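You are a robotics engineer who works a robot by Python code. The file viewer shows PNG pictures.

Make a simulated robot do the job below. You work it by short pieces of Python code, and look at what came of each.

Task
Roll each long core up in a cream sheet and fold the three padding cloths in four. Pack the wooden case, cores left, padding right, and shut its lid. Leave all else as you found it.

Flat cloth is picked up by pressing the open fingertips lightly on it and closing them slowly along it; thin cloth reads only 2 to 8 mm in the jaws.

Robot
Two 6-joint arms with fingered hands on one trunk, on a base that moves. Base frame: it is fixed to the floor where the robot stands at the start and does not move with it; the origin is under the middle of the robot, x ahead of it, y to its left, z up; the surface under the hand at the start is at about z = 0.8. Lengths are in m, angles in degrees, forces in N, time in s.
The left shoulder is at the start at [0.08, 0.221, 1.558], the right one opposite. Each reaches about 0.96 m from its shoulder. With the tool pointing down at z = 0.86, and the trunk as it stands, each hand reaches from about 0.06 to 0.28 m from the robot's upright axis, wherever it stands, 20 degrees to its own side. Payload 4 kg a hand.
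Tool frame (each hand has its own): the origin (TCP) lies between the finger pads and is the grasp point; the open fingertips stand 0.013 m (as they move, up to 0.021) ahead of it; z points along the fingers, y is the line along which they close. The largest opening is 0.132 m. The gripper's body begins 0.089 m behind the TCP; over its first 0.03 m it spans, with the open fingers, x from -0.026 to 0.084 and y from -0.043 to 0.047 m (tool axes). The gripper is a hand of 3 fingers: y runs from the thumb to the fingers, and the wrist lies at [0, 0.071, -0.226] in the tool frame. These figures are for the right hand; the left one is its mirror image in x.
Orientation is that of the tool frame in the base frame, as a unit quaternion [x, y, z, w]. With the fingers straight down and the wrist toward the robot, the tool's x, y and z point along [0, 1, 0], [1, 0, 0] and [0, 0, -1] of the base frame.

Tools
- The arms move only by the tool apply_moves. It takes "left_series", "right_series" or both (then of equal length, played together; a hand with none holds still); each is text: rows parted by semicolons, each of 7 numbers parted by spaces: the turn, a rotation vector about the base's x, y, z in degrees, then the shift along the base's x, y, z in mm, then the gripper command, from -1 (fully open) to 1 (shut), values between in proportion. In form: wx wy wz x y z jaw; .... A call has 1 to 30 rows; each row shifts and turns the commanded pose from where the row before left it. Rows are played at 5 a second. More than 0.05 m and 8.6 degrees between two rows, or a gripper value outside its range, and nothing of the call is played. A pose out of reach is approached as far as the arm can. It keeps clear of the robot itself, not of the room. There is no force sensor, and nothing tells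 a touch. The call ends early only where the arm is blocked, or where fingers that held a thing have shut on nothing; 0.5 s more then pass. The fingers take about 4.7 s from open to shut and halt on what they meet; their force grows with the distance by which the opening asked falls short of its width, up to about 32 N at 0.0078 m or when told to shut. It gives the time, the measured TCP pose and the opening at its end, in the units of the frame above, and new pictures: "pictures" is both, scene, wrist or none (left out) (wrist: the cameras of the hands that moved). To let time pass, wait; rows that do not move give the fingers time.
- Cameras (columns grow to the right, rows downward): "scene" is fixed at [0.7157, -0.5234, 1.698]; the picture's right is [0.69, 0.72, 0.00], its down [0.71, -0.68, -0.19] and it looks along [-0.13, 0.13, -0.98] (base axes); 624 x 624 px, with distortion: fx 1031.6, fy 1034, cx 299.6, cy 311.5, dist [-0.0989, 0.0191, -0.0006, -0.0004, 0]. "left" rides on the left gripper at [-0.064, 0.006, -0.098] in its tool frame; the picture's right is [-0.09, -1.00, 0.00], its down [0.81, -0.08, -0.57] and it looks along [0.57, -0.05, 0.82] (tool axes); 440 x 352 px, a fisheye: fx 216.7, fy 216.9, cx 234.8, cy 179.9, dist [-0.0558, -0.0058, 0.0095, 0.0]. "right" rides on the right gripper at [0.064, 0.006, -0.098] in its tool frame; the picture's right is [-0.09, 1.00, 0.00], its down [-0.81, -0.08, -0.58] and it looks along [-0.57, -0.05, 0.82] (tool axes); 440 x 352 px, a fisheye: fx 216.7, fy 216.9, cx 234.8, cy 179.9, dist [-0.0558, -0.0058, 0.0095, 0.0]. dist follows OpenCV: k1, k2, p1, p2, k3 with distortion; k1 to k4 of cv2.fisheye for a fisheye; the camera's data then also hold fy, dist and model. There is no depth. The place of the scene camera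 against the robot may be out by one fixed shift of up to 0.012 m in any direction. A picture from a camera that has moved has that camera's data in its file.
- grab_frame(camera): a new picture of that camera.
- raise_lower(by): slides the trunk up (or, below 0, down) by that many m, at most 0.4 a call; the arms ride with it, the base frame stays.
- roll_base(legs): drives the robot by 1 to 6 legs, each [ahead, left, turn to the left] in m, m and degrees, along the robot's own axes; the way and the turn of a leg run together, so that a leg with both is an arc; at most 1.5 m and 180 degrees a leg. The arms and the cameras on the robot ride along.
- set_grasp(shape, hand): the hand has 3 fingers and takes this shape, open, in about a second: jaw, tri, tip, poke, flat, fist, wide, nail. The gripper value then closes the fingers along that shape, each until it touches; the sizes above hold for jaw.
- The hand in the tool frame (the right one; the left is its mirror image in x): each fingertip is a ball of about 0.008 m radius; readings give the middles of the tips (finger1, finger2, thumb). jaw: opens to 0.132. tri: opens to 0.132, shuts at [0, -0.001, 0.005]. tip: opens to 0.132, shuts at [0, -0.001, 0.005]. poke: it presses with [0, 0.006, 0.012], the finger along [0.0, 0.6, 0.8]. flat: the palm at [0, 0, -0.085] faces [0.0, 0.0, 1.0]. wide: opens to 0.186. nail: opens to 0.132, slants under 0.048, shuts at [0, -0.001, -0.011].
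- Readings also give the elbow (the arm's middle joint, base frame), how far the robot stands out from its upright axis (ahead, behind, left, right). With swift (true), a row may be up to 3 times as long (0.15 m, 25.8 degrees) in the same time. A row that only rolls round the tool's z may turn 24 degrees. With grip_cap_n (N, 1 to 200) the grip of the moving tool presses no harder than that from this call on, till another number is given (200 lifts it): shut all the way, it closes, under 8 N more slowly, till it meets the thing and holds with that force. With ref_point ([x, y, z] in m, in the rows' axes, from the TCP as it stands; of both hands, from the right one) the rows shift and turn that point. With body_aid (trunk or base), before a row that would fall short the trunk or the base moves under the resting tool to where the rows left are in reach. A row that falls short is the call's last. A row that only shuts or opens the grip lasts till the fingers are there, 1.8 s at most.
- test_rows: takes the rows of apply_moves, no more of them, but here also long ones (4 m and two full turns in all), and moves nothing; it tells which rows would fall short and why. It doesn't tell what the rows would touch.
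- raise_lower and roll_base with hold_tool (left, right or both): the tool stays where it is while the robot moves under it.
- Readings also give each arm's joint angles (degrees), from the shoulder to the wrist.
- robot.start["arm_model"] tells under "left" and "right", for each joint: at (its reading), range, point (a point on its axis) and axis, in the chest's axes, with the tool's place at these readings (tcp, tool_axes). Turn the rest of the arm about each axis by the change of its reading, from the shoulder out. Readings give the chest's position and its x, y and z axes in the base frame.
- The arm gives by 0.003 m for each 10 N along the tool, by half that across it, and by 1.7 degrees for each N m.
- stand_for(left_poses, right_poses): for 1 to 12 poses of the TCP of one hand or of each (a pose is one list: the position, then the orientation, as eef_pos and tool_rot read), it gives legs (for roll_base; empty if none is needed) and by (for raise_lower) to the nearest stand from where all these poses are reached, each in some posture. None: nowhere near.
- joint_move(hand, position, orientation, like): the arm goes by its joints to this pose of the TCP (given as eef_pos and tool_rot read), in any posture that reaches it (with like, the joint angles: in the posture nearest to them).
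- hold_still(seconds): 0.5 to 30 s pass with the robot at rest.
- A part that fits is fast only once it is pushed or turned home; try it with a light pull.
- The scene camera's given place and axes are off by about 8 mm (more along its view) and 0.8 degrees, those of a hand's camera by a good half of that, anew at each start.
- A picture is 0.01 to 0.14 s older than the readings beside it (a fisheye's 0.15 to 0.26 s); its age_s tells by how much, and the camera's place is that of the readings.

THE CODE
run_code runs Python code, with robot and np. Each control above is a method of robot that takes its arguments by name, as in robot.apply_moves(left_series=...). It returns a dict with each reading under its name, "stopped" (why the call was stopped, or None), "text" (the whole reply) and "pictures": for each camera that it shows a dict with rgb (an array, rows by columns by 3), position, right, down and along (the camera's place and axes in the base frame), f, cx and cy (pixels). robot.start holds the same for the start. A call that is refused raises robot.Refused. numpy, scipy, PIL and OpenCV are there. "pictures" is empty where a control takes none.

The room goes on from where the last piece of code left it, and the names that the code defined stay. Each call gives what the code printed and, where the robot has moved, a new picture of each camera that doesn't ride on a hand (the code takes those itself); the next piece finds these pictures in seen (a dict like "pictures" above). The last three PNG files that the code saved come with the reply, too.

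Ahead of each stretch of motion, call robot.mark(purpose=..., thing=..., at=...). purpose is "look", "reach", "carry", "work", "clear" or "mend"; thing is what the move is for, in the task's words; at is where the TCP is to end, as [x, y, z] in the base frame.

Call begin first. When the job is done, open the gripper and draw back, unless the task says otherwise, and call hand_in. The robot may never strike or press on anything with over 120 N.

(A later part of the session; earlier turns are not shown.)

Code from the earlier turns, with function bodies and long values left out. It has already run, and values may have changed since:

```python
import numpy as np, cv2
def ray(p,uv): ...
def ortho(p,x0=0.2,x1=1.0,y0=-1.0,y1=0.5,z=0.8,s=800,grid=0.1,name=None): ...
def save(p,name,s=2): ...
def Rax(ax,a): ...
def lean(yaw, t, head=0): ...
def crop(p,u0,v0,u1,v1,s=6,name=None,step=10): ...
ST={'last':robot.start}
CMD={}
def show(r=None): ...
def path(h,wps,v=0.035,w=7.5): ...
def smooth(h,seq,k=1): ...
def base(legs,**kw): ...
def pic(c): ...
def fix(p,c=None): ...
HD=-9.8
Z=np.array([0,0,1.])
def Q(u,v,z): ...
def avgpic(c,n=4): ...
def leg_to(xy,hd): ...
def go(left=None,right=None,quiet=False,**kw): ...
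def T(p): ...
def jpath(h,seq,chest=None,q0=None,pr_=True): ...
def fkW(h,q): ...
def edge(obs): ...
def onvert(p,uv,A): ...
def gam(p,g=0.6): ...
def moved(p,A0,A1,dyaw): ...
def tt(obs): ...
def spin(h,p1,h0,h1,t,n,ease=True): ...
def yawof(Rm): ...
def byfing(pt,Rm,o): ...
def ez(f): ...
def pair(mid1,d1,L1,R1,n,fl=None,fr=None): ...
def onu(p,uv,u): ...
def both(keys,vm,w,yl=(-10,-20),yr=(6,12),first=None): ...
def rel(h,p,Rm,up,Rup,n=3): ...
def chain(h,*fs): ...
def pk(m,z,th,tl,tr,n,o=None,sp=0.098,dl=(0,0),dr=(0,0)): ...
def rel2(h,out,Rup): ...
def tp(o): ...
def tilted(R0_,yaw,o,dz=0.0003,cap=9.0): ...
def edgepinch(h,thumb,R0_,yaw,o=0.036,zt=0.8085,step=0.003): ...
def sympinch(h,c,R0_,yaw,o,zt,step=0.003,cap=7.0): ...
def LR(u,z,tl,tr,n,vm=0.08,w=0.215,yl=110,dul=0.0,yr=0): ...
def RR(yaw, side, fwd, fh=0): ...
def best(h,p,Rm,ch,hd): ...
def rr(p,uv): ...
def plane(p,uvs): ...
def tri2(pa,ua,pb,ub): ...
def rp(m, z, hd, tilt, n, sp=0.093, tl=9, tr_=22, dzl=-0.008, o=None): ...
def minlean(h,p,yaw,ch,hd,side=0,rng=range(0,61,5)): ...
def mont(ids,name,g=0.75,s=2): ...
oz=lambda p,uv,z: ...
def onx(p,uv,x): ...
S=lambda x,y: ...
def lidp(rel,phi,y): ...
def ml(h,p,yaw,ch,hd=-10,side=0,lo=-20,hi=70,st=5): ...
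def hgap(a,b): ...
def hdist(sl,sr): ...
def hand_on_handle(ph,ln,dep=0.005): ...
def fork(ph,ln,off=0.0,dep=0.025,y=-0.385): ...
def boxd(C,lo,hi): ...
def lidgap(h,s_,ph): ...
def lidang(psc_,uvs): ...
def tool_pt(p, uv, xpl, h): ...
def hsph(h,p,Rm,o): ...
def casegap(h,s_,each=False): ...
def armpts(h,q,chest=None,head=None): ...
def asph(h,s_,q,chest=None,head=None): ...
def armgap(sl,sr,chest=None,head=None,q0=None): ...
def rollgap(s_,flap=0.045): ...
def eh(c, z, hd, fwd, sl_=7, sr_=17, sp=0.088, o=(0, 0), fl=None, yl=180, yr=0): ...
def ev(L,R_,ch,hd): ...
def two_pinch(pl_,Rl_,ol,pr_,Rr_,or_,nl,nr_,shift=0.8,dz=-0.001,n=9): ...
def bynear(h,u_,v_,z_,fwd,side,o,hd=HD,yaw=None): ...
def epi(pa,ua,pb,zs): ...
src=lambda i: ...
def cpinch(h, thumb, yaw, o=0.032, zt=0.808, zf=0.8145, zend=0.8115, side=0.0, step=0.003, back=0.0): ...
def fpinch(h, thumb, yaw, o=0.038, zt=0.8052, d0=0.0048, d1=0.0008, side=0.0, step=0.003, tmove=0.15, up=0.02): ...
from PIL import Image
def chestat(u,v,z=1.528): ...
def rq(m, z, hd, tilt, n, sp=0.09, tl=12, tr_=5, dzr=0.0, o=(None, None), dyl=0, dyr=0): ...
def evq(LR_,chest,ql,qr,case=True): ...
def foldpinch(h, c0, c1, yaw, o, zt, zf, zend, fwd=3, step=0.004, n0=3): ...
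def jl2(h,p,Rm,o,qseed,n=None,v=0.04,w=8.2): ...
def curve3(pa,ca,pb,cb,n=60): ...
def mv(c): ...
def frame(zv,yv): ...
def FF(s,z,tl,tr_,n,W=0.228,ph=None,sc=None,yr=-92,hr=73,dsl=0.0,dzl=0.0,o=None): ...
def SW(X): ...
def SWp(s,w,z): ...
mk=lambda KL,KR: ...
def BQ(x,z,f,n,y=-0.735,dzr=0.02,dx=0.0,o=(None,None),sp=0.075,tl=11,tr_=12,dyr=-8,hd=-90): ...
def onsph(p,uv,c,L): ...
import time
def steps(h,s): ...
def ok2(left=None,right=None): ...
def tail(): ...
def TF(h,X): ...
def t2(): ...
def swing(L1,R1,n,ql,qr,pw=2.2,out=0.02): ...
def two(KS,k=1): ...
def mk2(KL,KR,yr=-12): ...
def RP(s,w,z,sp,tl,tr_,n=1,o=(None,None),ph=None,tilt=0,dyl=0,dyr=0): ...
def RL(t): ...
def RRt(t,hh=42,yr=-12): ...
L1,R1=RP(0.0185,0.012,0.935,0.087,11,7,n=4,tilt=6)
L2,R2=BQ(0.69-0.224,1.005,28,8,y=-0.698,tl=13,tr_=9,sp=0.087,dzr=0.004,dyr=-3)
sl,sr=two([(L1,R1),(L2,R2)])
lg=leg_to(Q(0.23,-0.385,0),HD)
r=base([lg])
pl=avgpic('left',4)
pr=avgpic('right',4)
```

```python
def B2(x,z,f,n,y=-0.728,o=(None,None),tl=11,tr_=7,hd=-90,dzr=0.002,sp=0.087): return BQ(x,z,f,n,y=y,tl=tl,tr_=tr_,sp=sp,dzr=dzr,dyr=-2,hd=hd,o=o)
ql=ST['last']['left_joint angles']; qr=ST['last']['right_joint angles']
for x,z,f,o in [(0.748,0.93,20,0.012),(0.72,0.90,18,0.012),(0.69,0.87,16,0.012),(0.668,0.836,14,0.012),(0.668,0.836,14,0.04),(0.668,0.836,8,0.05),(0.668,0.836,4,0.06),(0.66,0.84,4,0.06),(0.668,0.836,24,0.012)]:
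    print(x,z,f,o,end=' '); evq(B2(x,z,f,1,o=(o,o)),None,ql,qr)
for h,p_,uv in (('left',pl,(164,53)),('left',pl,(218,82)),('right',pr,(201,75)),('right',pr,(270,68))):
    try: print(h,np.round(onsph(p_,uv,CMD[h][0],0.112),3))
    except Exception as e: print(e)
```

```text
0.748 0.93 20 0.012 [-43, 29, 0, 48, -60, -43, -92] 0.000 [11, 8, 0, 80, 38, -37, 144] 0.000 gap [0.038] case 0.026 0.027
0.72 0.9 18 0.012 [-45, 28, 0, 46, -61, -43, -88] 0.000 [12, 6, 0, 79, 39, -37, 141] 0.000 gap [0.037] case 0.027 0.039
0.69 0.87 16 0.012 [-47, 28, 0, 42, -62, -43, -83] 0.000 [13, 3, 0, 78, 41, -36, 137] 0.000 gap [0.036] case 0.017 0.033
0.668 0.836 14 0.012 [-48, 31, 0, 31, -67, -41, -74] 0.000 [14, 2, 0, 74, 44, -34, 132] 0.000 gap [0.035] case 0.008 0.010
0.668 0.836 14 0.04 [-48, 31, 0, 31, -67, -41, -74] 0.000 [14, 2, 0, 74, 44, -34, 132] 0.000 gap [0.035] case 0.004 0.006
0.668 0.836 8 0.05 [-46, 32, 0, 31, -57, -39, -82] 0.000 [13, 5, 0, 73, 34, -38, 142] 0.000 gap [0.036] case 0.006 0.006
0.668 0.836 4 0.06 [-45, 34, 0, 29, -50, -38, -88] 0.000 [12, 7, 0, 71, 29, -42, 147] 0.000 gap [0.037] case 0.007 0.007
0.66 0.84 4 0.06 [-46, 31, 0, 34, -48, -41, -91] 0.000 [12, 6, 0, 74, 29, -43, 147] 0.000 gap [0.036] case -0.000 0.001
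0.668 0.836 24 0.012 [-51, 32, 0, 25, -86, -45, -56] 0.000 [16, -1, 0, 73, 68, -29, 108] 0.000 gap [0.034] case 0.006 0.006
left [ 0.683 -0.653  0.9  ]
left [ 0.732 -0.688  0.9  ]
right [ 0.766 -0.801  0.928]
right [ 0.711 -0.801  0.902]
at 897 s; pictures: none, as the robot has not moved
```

```python
KS=[B2(0.735,0.97,24,3,y=-0.733),B2(0.745,0.932,20,3,y=-0.733),B2(0.718,0.908,19,3,y=-0.732),B2(0.692,0.882,17,3,y=-0.731),B2(0.673,0.852,15,3,y=-0.730),B2(0.670,0.839,13,2,y=-0.730)]
sl,sr=two(KS)
cg=[min(casegap('left',(a[0],a[1],0.013)),casegap('right',(b[0],b[1],0.012))) for a,b in zip(sl,sr)]; print(np.round(cg,3),armgap(sl,sr).min())
if ok2(sl,sr) and min(cg)>0.005:
    r=go(sl,sr); time.sleep(0.3)
    pl=avgpic('left',3); pr=avgpic('right',3)
    save(gam(pl),'l.png',2); save(gam(pr),'r.png',2)
```

```text
[0.083 0.066 0.052 0.043 0.036 0.032 0.036 0.037 0.033 0.029 0.026 0.023
 0.02  0.016 0.013 0.013 0.011] 0.035
17 rows: every row is in reach
left fingertips at the last pose, as now bent (base frame): [[0.662, -0.675, 0.832], [0.661, -0.699, 0.836], [0.678, -0.686, 0.84]]
right fingertips at the last pose, as now bent (base frame): [[0.664, -0.784, 0.835], [0.662, -0.76, 0.836], [0.679, -0.773, 0.842]]
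t 901.6 stopped None base [0.1641, -0.4141, -9.5] chest z 1.5282
left [ 0.6702 -0.6883  0.8395] err mm [ 0.2 -1.8  0.5] ang 0.3 open 0.0086 q [-48, 30, 0, 35, -64, -42, -78]
right [ 0.6707 -0.7735  0.8404] err mm [ 0.7  0.  -0.6] ang 0.2 open 0.01 q [14, 2, 0, 76, 42, -35, 135]
at 902 s; pictures: scene, l.png, r.png
```

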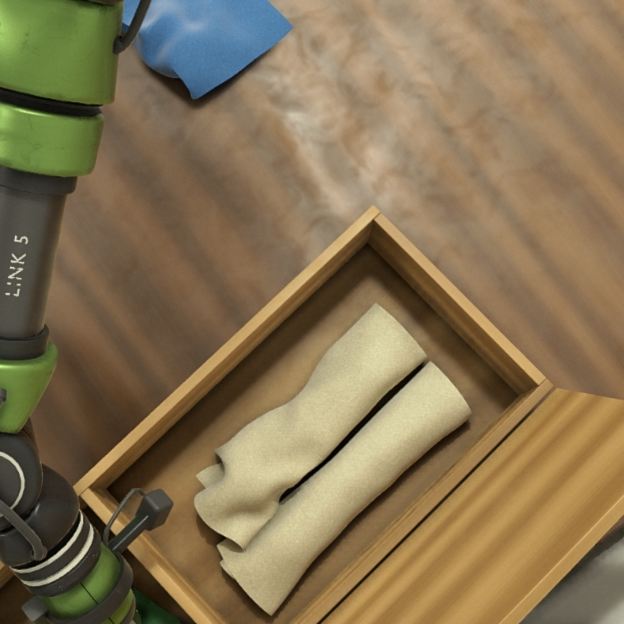

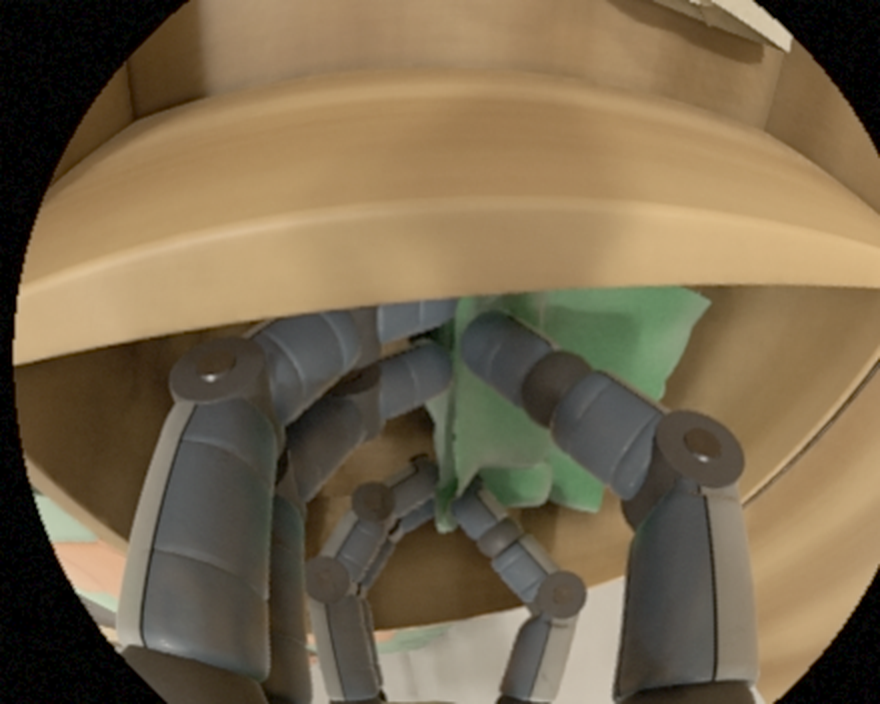

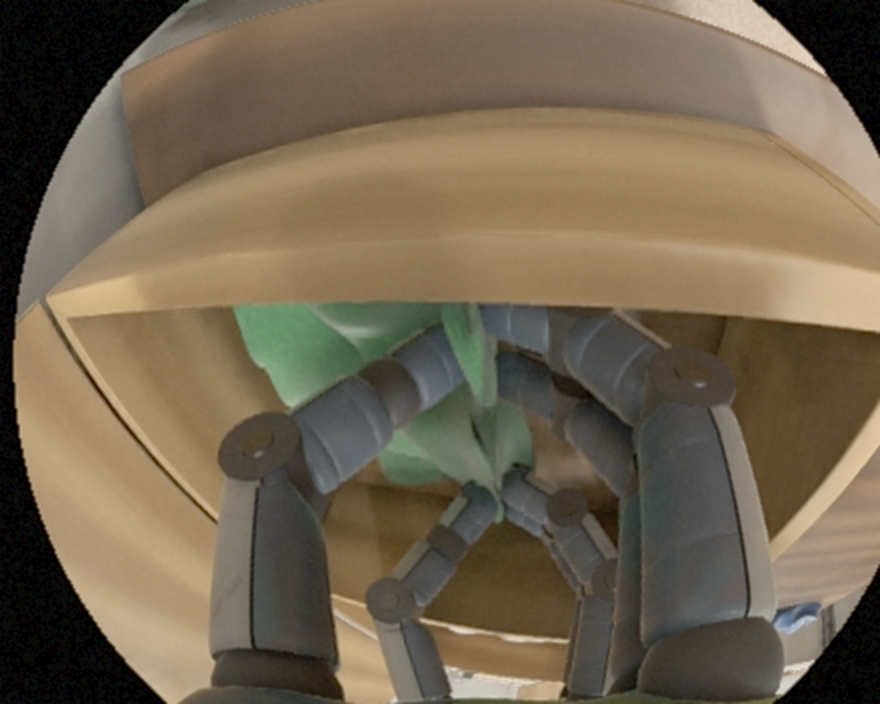

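```python
KS=[B2(0.668,0.836,12,1,y=-0.730,o=(0.014,0.014)),B2(0.667,0.836,8,5,y=-0.730,o=(0.04,0.04)),B2(0.667,0.838,4,5,y=-0.730,o=(0.062,0.062)),B2(0.667,0.868,4,3,y=-0.730,o=(0.066,0.066)),B2(0.675,0.945,10,4,y=-0.730,sp=0.09)]
sl,sr=path('left',[k[0] for k in KS]),path('right',[k[1] for k in KS])
cg=[min(casegap('left',a),casegap('right',b)) for a,b in zip(sl,sr)]; print(np.round(cg,3),armgap(sl,sr).min())
robot.mark(purpose='clear',thing='green padding cloth',at=sr[-1][0].tolist())
if ok2(sl,sr) and min(cg)>0.003:
    r=go(sl,sr); time.sleep(0.3)
    pl=avgpic('left',3); pr=avgpic('right',3)
    save(gam(pl),'l.png',2); save(gam(pr),'r.png',2)
```

```text
[0.008 0.008 0.007 0.007 0.007 0.007 0.007 0.007 0.006 0.006 0.005 0.008
 0.009 0.011 0.019 0.029 0.039 0.052] 0.036
18 rows: every row is in reach
left fingertips at the last pose, as now bent (base frame): [[0.668, -0.674, 0.937], [0.666, -0.697, 0.942], [0.684, -0.685, 0.945]]
right fingertips at the last pose, as now bent (base frame): [[0.668, -0.786, 0.941], [0.666, -0.762, 0.942], [0.684, -0.774, 0.947]]
t 906.7 stopped None base [0.1641, -0.4141, -9.5] chest z 1.5282
left [ 0.676  -0.6847  0.9455] err mm [1.  0.3 0.5] ang 0.1 open 0.065 q [-47, 22, 0, 67, -42, -56, -107]
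right [ 0.6756 -0.7745  0.9467] err mm [ 0.6  0.5 -0.3] ang 0.2 open 0.065 q [13, 1, 0, 95, 27, -53, 154]
at 907 s; pictures: scene, l.png, r.png
```

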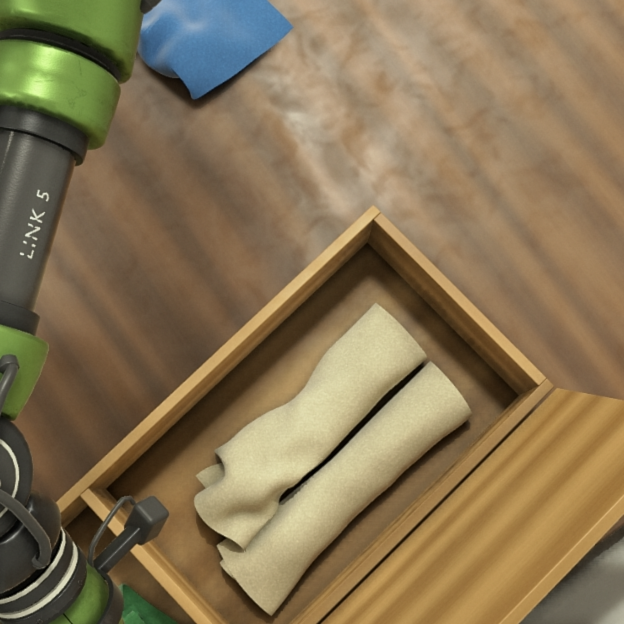

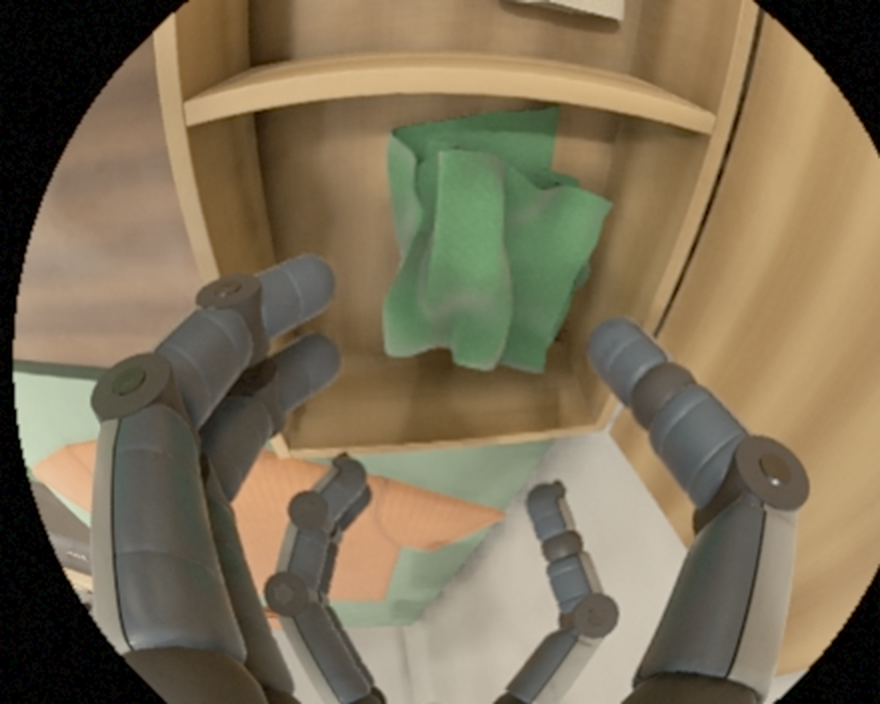

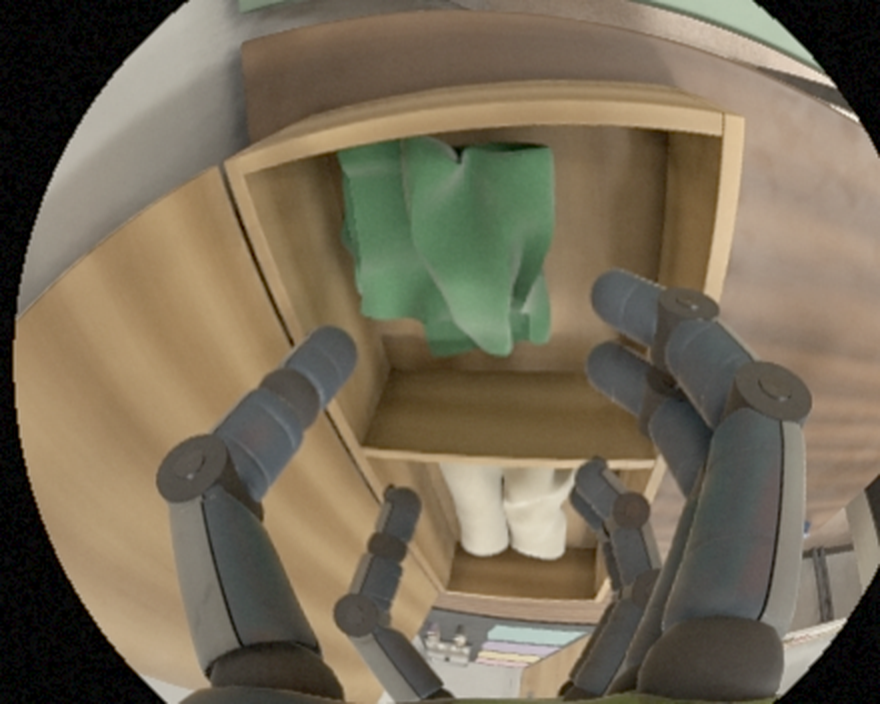

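```python
pl=avgpic('left',6); pr=avgpic('right',6)
A=[ortho(gam(p,0.6),0.60,0.80,-0.84,-0.62,z=0.82,s=3200,grid=.02) for p in (pl,pr)]; Image.fromarray(np.hstack(A)).save('o.png')
crop(gam(pl,.55),180,45,320,195,6,'a.png'); crop(gam(pr,.55),160,60,290,190,7,'b.png')
```

```text
at 907 s; pictures: o.png, a.png, b.png
```

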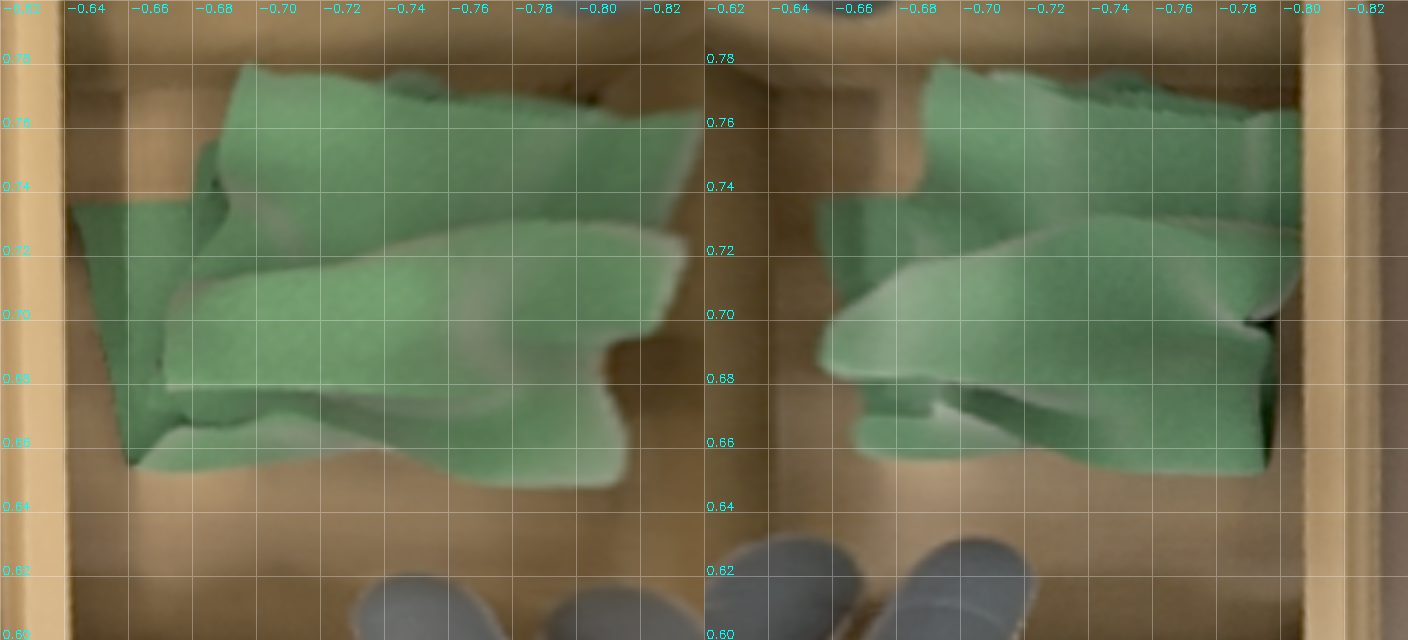

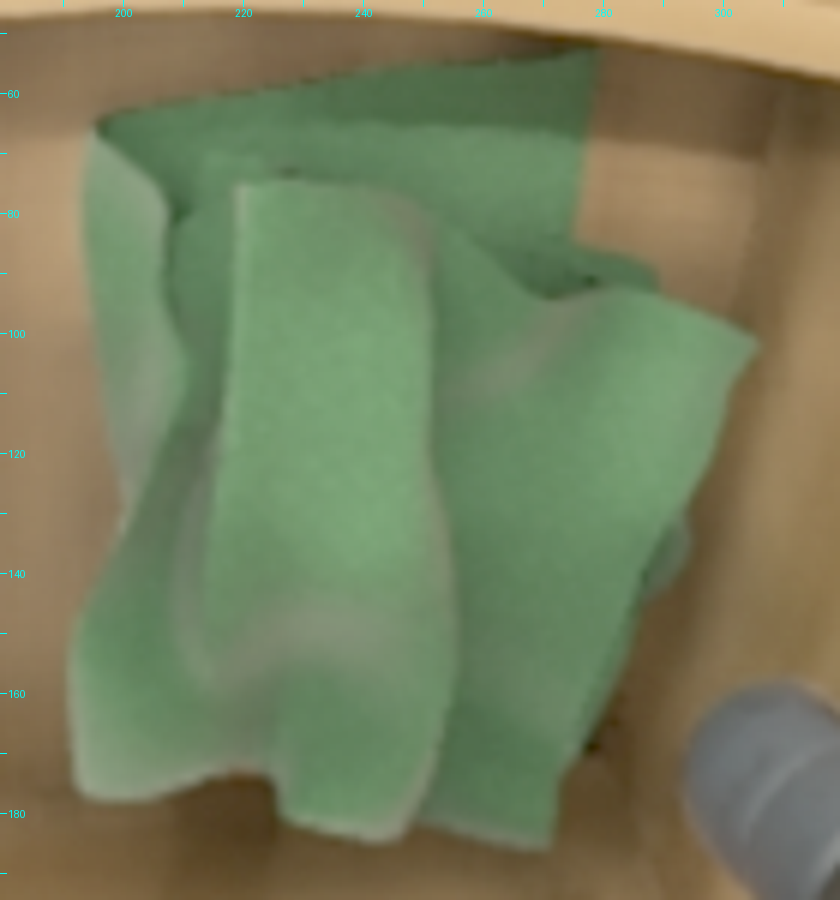

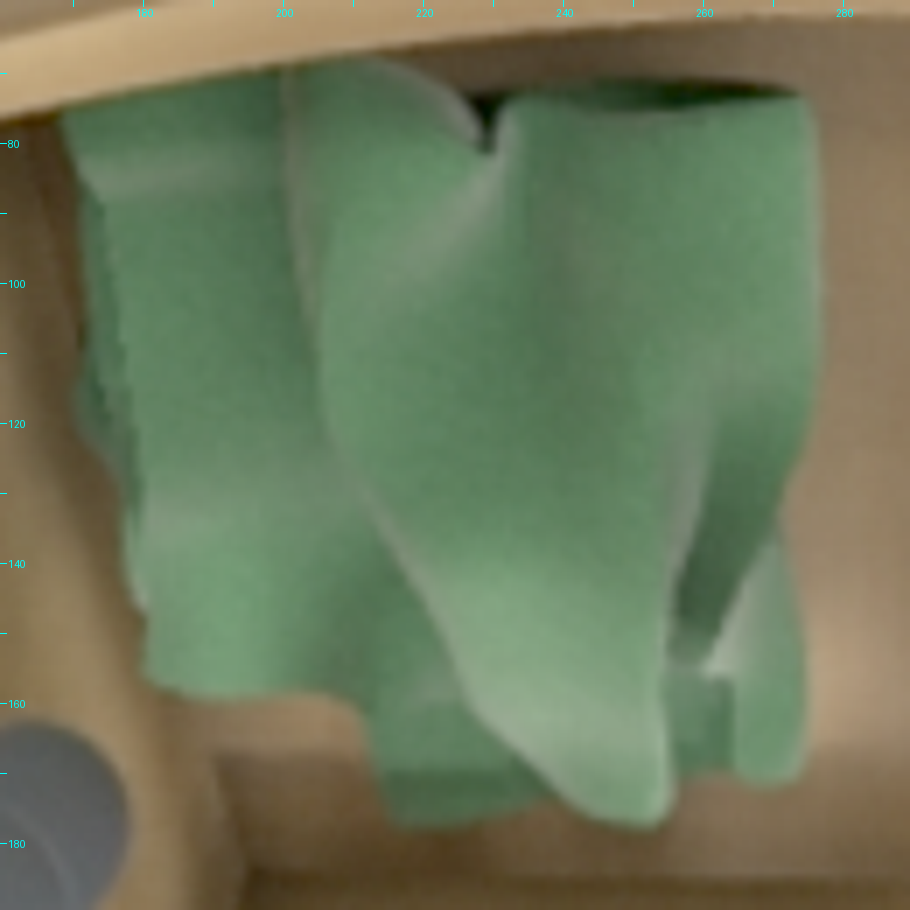

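```python
import re
out=[]
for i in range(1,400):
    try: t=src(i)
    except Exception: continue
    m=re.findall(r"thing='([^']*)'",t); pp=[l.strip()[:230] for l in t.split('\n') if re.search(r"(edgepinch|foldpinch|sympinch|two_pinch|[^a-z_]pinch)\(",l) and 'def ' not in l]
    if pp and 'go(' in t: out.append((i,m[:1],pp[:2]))
for o_ in out[:34]: print(o_)
```

```text
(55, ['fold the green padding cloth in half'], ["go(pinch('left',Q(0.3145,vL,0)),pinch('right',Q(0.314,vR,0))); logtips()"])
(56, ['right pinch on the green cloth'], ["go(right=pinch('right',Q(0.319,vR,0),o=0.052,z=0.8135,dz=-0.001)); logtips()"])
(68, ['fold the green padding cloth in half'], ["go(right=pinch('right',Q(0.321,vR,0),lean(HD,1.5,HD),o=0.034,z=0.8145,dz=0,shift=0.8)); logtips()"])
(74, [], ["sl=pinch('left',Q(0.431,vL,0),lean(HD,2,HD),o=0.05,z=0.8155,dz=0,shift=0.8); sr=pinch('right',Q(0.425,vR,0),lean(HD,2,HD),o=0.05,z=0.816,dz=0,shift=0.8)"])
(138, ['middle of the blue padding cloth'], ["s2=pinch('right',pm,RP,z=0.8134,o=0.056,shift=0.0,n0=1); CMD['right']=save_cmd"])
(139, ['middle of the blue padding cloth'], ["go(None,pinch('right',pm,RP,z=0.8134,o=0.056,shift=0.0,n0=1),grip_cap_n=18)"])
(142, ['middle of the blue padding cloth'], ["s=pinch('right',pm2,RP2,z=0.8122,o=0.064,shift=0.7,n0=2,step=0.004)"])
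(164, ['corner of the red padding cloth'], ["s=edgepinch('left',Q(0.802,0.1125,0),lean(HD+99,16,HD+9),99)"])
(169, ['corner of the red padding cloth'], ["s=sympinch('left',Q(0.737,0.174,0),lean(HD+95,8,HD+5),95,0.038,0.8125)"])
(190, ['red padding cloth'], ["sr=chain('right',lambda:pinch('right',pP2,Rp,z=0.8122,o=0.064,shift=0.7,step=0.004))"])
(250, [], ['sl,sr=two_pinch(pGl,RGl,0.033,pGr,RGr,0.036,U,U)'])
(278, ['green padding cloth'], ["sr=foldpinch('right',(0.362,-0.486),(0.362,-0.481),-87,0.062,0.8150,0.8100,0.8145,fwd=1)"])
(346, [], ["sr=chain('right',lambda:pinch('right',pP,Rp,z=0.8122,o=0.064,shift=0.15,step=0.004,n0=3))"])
at 907 s; pictures: none, as the robot has not moved
```

```python
for a,b in [((225,174),(229,81)),((193,176),(274,73)),((195,65),(272,171)),((219,75),(253,177)),((306,102),(180,157)),((279,53),(215,177)),((271,186),(168,76))]:
    X,e=tri2(pl,a,pr,b); print(a,b,X.round(3),round(e,4))
Rp=Rax(np.array([0,-1.,0]),4)@lean(-180,3,90); pP=np.array([0.668,-0.772,0.831])
print(casegap('right',(pP,Rp,0.045),each=True))
```

```text
(225, 174) (229, 81) [ 0.694 -0.794  0.836] 0.0045
(193, 176) (274, 73) [ 0.653 -0.799  0.832] 0.0017
(195, 65) (272, 171) [ 0.659 -0.665  0.815] 0.0047
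(219, 75) (253, 177) [ 0.681 -0.671  0.833] 0.0058
(306, 102) (180, 157) [ 0.777 -0.698  0.825] 0.001
(279, 53) (215, 177) [ 0.742 -0.649  0.809] 0.0024
(271, 186) (168, 76) [ 0.752 -0.81   0.845] 0.0001
[0.0113 0.0511 0.4285 0.0294 0.1097 0.0053 0.061  0.0143]
at 907 s; pictures: none, as the robot has not moved
```

```python
pP=np.array([0.672,-0.772,0.832])
pLv=Q(0.69,-0.295,1.075); RLv=lean(HD-38+90,80,HD-38)
sl=chain('left',lambda:path('left',[(np.array([0.67,-0.65,0.99]),None,0.055,2)]),lambda:jl2('left',pLv,RLv,0.035,[10,-15,0,95,80,-85,-5]))
sl=smooth('left',sl,1)
sr=path('right',[(pP+0.05*Z,Rp,0.046,4),(pP+0.008*Z,None,0.045,3),(pP,None,None,2),(pP+np.array([0.003,0,0]),None,0.0,10),(None,None,None,2)])
print(len(sl),len(sr),armgap(sl,sr).min(),np.round([casegap('left',s) for s in sl],3),np.round([casegap('right',s) for s in sr],3))
robot.mark(purpose='mend',thing='green padding cloth',at=pP.tolist())
if ok2(sl,sr):
    r=go(sl,sr,grip_cap_n=18)
    pl=avgpic('left',2); pr=avgpic('right',2)
    save(gam(pl),'l.png',2); save(gam(pr),'r.png',2)
```

```text
31 21 0.053 [0.067 0.08  0.081 0.076 0.071 0.065 0.062 0.061 0.062 0.065 0.069 0.074
 0.08  0.082 0.08  0.08  0.079 0.079 0.081 0.084 0.089 0.096 0.103 0.112
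 0.121 0.132 0.142 0.149 0.155 0.162 0.17 ] [0.05  0.042 0.035 0.029 0.025 0.021 0.014 0.01  0.006 0.006 0.007 0.007
 0.007 0.007 0.007 0.007 0.008 0.008 0.008 0.008 0.008]
31 rows: every row is in reach
left fingertips at the last pose, as now bent (base frame): [[0.665, -0.385, 1.086], [0.662, -0.382, 1.062], [0.602, -0.439, 1.074]]
right fingertips at the last pose, as now bent (base frame): [[0.636, -0.783, 0.824], [0.636, -0.759, 0.825], [0.718, -0.771, 0.831]]
t 914.4 stopped None base [0.1641, -0.4141, -9.5] chest z 1.5282
left [ 0.63   -0.4078  1.0751] err mm [0.3 0.3 0.1] ang 0.3 open 0.035 q [13, -19, 0, 107, 82, -92, 4]
right [ 0.675  -0.7708  0.8336] err mm [0.  1.2 1.6] ang 0.2 open 0.0086 q [10, 6, 0, 72, 26, -40, 147]
at 914 s; pictures: scene, l.png, r.png
```

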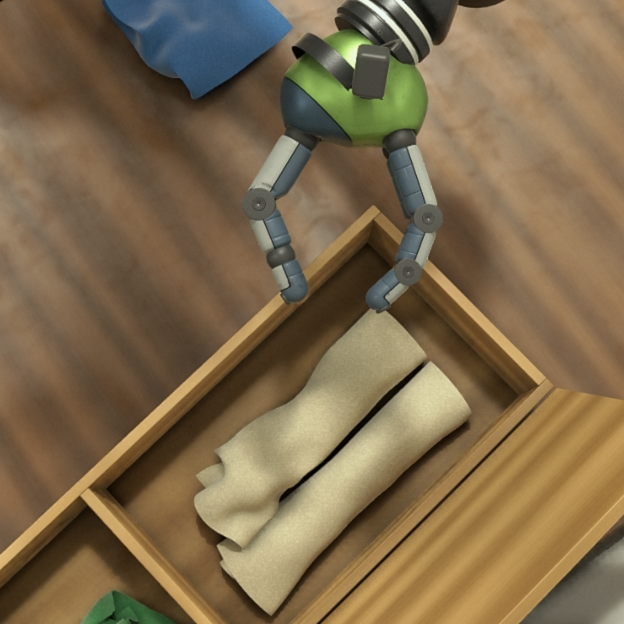

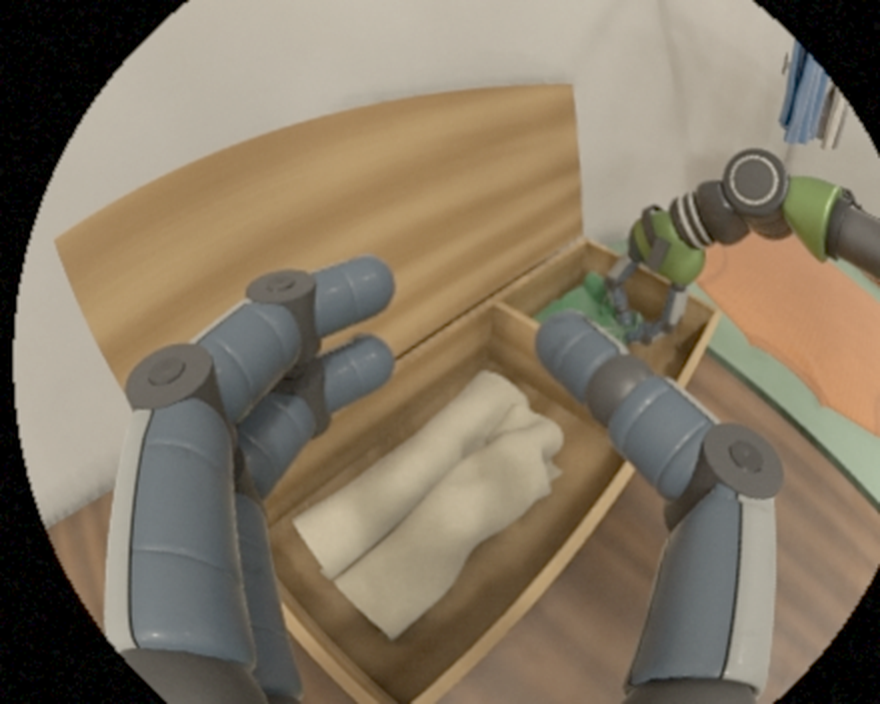

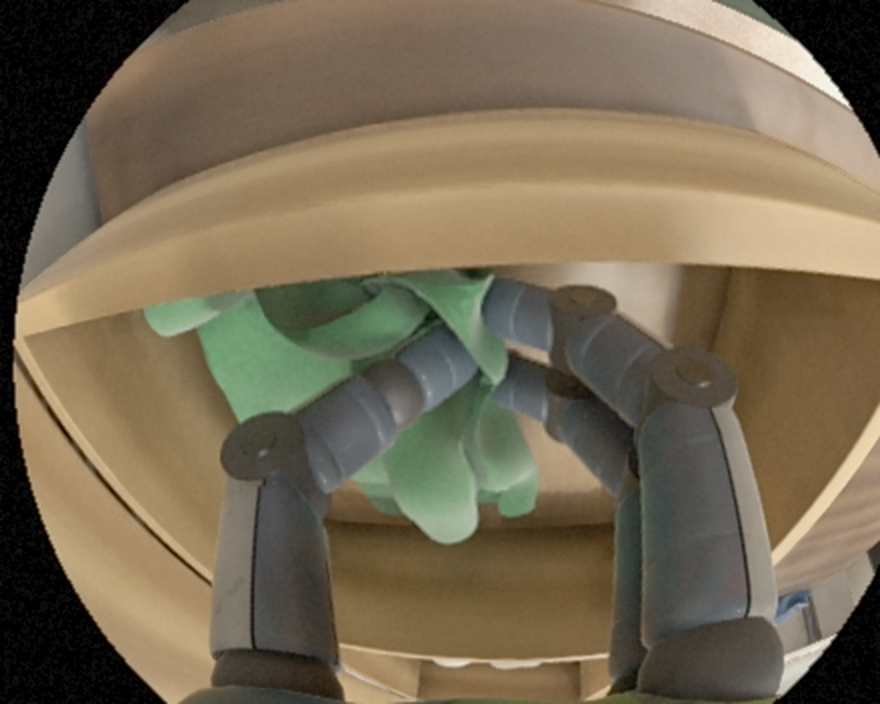

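```python
pH=Q(0.775,-0.44,1.21); RH=lean(HD-50,55,HD+5)
sr=chain('right',lambda:path('right',[(np.array([0.68,-0.765,0.87]),None,None,3),(np.array([0.68,-0.745,1.04]),lean(-165,14,20),None,6)]),lambda:jl2('right',pH,RH,None,[-22,3,0,133,14,-97,68]))
sr=smooth('right',sr,1)
print(len(sr),armgap(None,sr).min(),np.round([casegap('right',s) for s in sr],3)); _=jpath('right',sr[::4])
robot.mark(purpose='mend',thing='green padding cloth',at=pH.tolist())
if ok2(None,sr):
    r=go(None,sr); robot.hold_still(seconds=1.0)
    pl=avgpic('left',2); pr=avgpic('right',2); ps=pic('scene')
    save(gam(pl),'l.png',2); save(gam(pr),'r.png',2)
```

```text
24 0.16 [0.021 0.033 0.042 0.048 0.062 0.083 0.104 0.113 0.12  0.124 0.125 0.128
 0.13  0.131 0.132 0.133 0.133 0.135 0.139 0.145 0.152 0.161 0.171 0.182]
[ 0.798 -0.643  0.845] [10, 7, 0, 73, 25, -41, 148] 0.000
[ 0.799 -0.632  0.927] [10, 3, 0, 90, 25, -52, 149] 0.000
[ 0.797 -0.617  1.035] [11, 2, 0, 107, 32, -66, 143] 0.000
[ 0.798 -0.586  1.077] [4, 3, 0, 115, 31, -76, 122] 0.000
[ 0.8   -0.544  1.123] [-3, 3, 0, 121, 29, -84, 101] 0.000
[ 0.792 -0.488  1.173] [-10, 3, 0, 128, 28, -93, 79] 0.000
24 rows: every row is in reach
right fingertips at the last pose, as now bent (base frame): [[0.701, -0.566, 1.22], [0.689, -0.579, 1.204], [0.688, -0.559, 1.206]]
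t 920.0 stopped None base [0.1641, -0.4141, -9.5] chest z 1.5282
left [ 0.6303 -0.4076  1.0747] err mm [ 0.6  0.5 -0.3] ang 0.3 open 0.035 q [13, -19, 0, 107, 82, -92, 4]
right [ 0.6898 -0.5646  1.21  ] err mm [1.  0.9 0. ] ang 0.4 open 0.0084 q [-16, 2, 0, 133, 26, -100, 64]
at 921 s; pictures: scene, l.png, r.png
```

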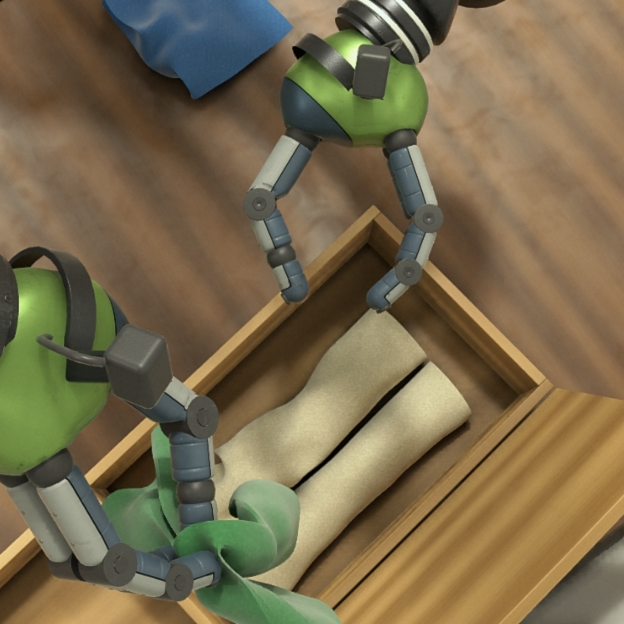

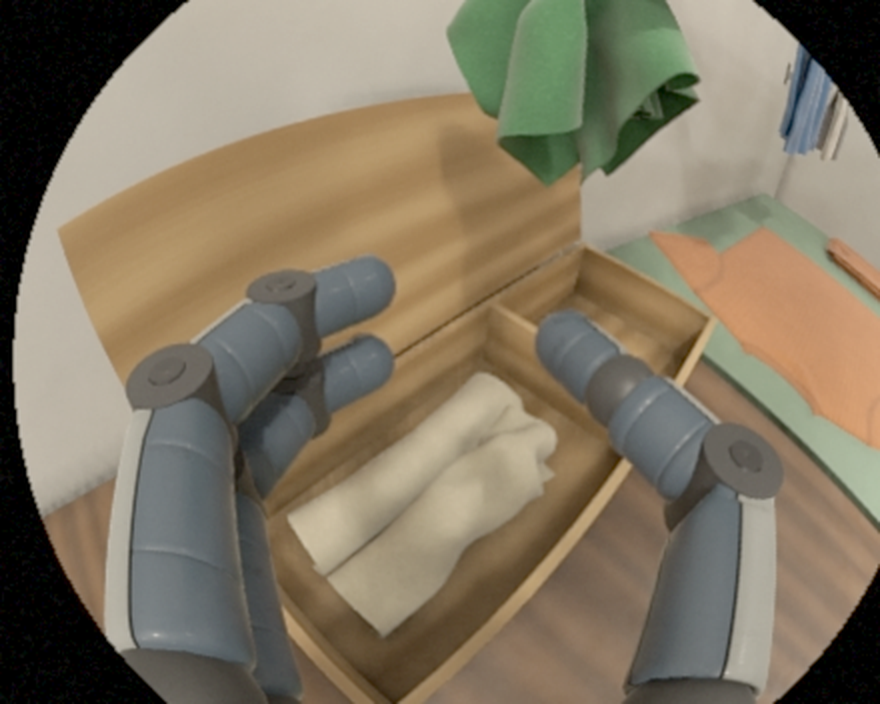

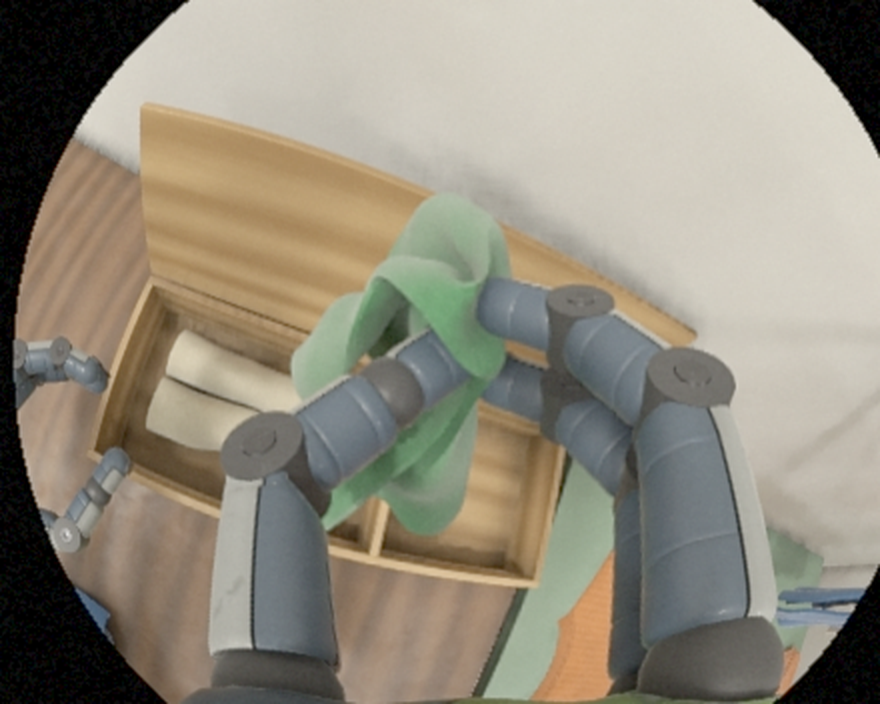

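```python
pl=avgpic('left',6); pr=avgpic('right',4); ps=avgpic('scene',3)
crop(gam(pl,.55),215,0,360,100,8,'a.png'); crop(gam(pr,.55),135,90,270,275,5,'b.png'); crop(gam(ps,.5),90,410,350,624,4,'c.png',step=20)
```

```text
at 921 s; pictures: a.png, b.png, c.png
```

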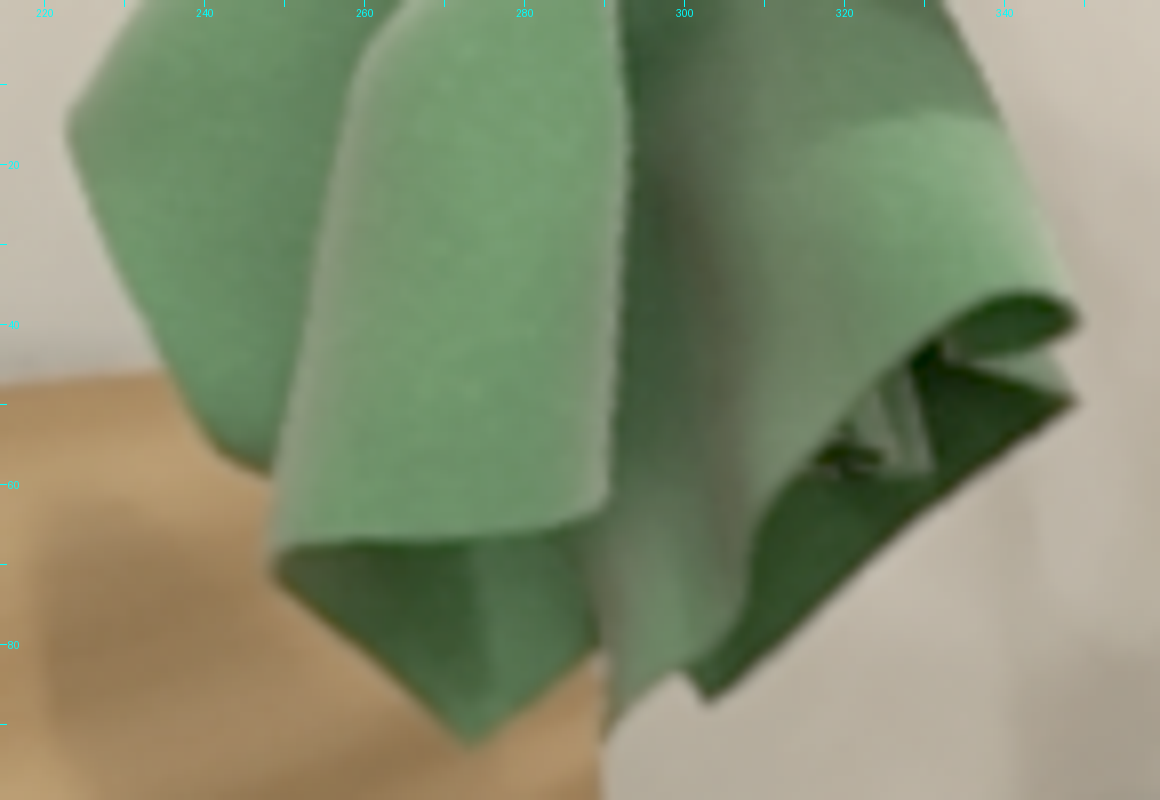

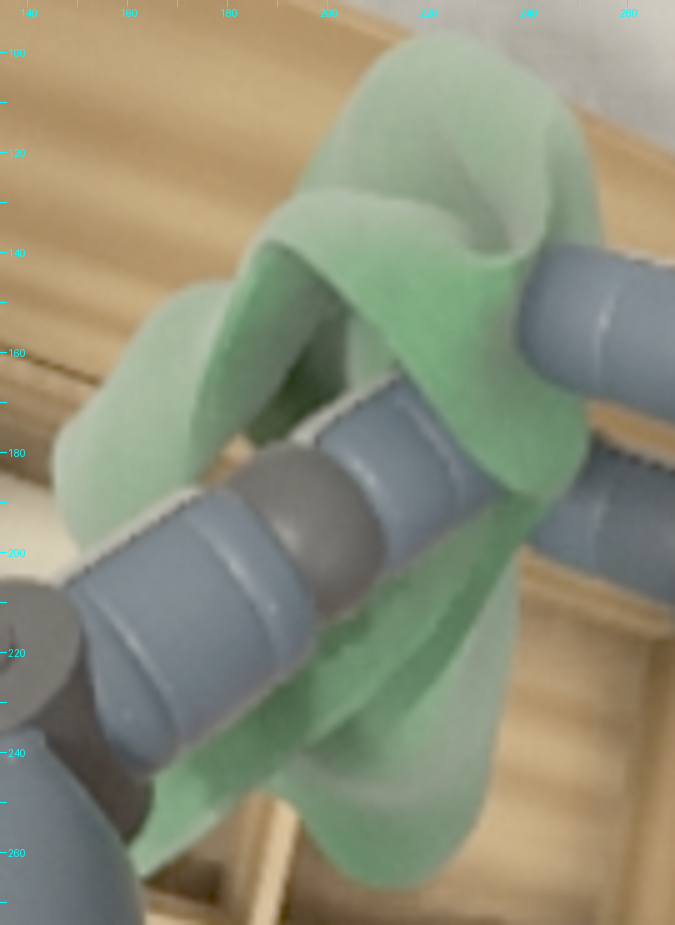

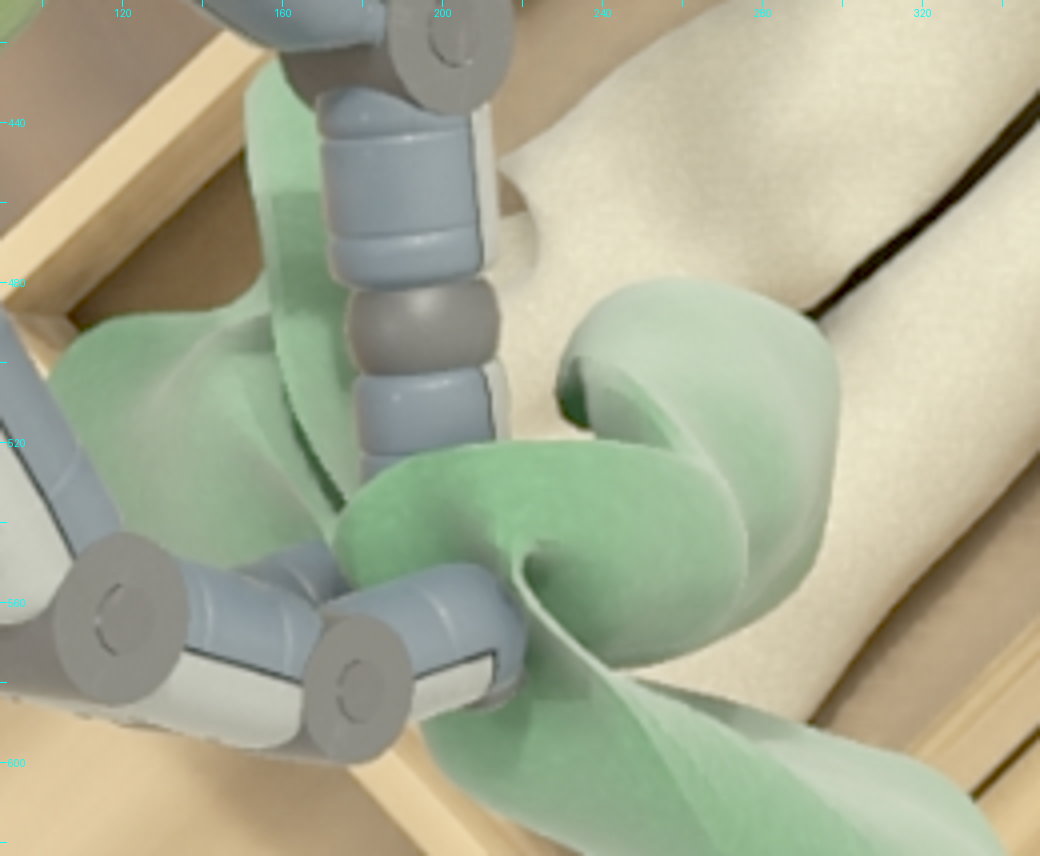

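```python
g=CMD['right'][0]; c=np.asarray(fix(pl)['position'])
for uv in [(273,92),(290,92),(303,87),(249,70),(290,62),(349,40)]:
    d=ray(pl,uv)[0]; print(uv,[(T(c+t*d).round(3).tolist(),round(float(np.linalg.norm(c+t*d-g)),3)) for t in (0.22,0.25,0.28,0.31)])
for a,b in [((249,70),(297,500)),((290,62),(232,500)),((349,40),(158,428))]:
    X,e=tri2(pl,a,ps,b); print(a,T(X).round(3),round(e,4),round(float(np.linalg.norm(X-g)),3))
print({k:v for k,v in ST['last'].items() if 'stand' in k or 'out' in k or 'extent' in k}); print(list(ST['last'].keys()))
```

```text
(273, 92) [([0.763, -0.4, 1.075], 0.142), ([0.781, -0.421, 1.064], 0.147), ([0.8, -0.443, 1.054], 0.158), ([0.818, -0.465, 1.044], 0.173)]
(290, 92) [([0.751, -0.411, 1.079], 0.137), ([0.767, -0.434, 1.069], 0.141), ([0.784, -0.457, 1.059], 0.152), ([0.8, -0.48, 1.05], 0.167)]
(303, 87) [([0.743, -0.42, 1.087], 0.129), ([0.758, -0.444, 1.078], 0.133), ([0.774, -0.468, 1.07], 0.143), ([0.789, -0.493, 1.061], 0.158)]
(249, 70) [([0.786, -0.385, 1.092], 0.13), ([0.808, -0.405, 1.085], 0.134), ([0.829, -0.425, 1.077], 0.145), ([0.85, -0.444, 1.069], 0.16)]
(290, 62) [([0.76, -0.414, 1.108], 0.106), ([0.778, -0.437, 1.103], 0.107), ([0.796, -0.461, 1.097], 0.117), ([0.814, -0.484, 1.092], 0.132)]
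(349, 40) [([0.718, -0.443, 1.151], 0.082), ([0.73, -0.471, 1.151], 0.08), ([0.742, -0.498, 1.151], 0.089), ([0.754, -0.526, 1.151], 0.106)]
(249, 70) [ 0.79  -0.391  1.091] 0.004 0.13
(290, 62) [ 0.768 -0.423  1.106] 0.0005 0.105
(349, 40) [ 0.715 -0.433  1.15 ] 0.0028 0.085
{"right joints allow a turn about the tool's z of": [100.0, -20.0], 'stands out': [0.57, 0.29, 0.33, 0.31]}
['stopped', 'text', 'time_s', 'left_eef_pos', 'left_tool_rot', 'left_opening', 'left_shape', 'left_fingertips', 'left_joint angles', 'left_elbow', 'right_eef_pos', 'right_tool_rot', 'right_opening', 'right_shape', 'right_fingertips', 'right_joint angles', 'right_elbow', "right joints allow a turn about the tool's z of", 'trunk travel left (down, up)', 'robot x, y, heading', 'stands out', 'chest position', 'chest axes', 'pictures', 'bad']
at 921 s; pictures: none, as the robot has not moved
```

```python
print(ST['last']['trunk travel left (down, up)'])
PLa=pl
RG=lean(HD-42+90,92,HD-42); pg=Q(0.735,-0.375,1.02)
sl=path('left',[(pg,RG,0.03,5)]); _=jpath('left',sl[-1:]); print(armgap(sl,None),casegap('left',sl[-1]))
robot.mark(purpose='mend',thing='green padding cloth corner',at=pg.tolist())
if ok2(sl):
    r=go(sl); pl=avgpic('left',5); save(gam(pl),'l.png',2); crop(gam(pl,.55),170,0,400,130,5,'a.png')
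```

```text
[-0.781, 0.059]
[ 0.735 -0.375  1.02 ] [-3, -7, 0, 79, 95, -80, -19] 0.000
[0.159 0.161 0.161 0.158 0.157] 0.0785128437178361
5 rows: every row is in reach
left fingertips at the last pose, as now bent (base frame): [[0.684, -0.482, 1.032], [0.685, -0.483, 1.008], [0.642, -0.514, 1.02]]
t 922.9 stopped None base [0.1642, -0.4141, -9.5] chest z 1.5282
left [ 0.6605 -0.4943  1.0193] err mm [ 0.1  0.3 -0.7] ang 0.2 open 0.0299 q [-2, -8, 0, 80, 95, -81, -19]
right [ 0.6899 -0.5641  1.2107] err mm [1.1 1.4 0.7] ang 0.3 open 0.0084 q [-16, 2, 0, 134, 26, -100, 64]
at 923 s; pictures: scene, l.png, a.png
```

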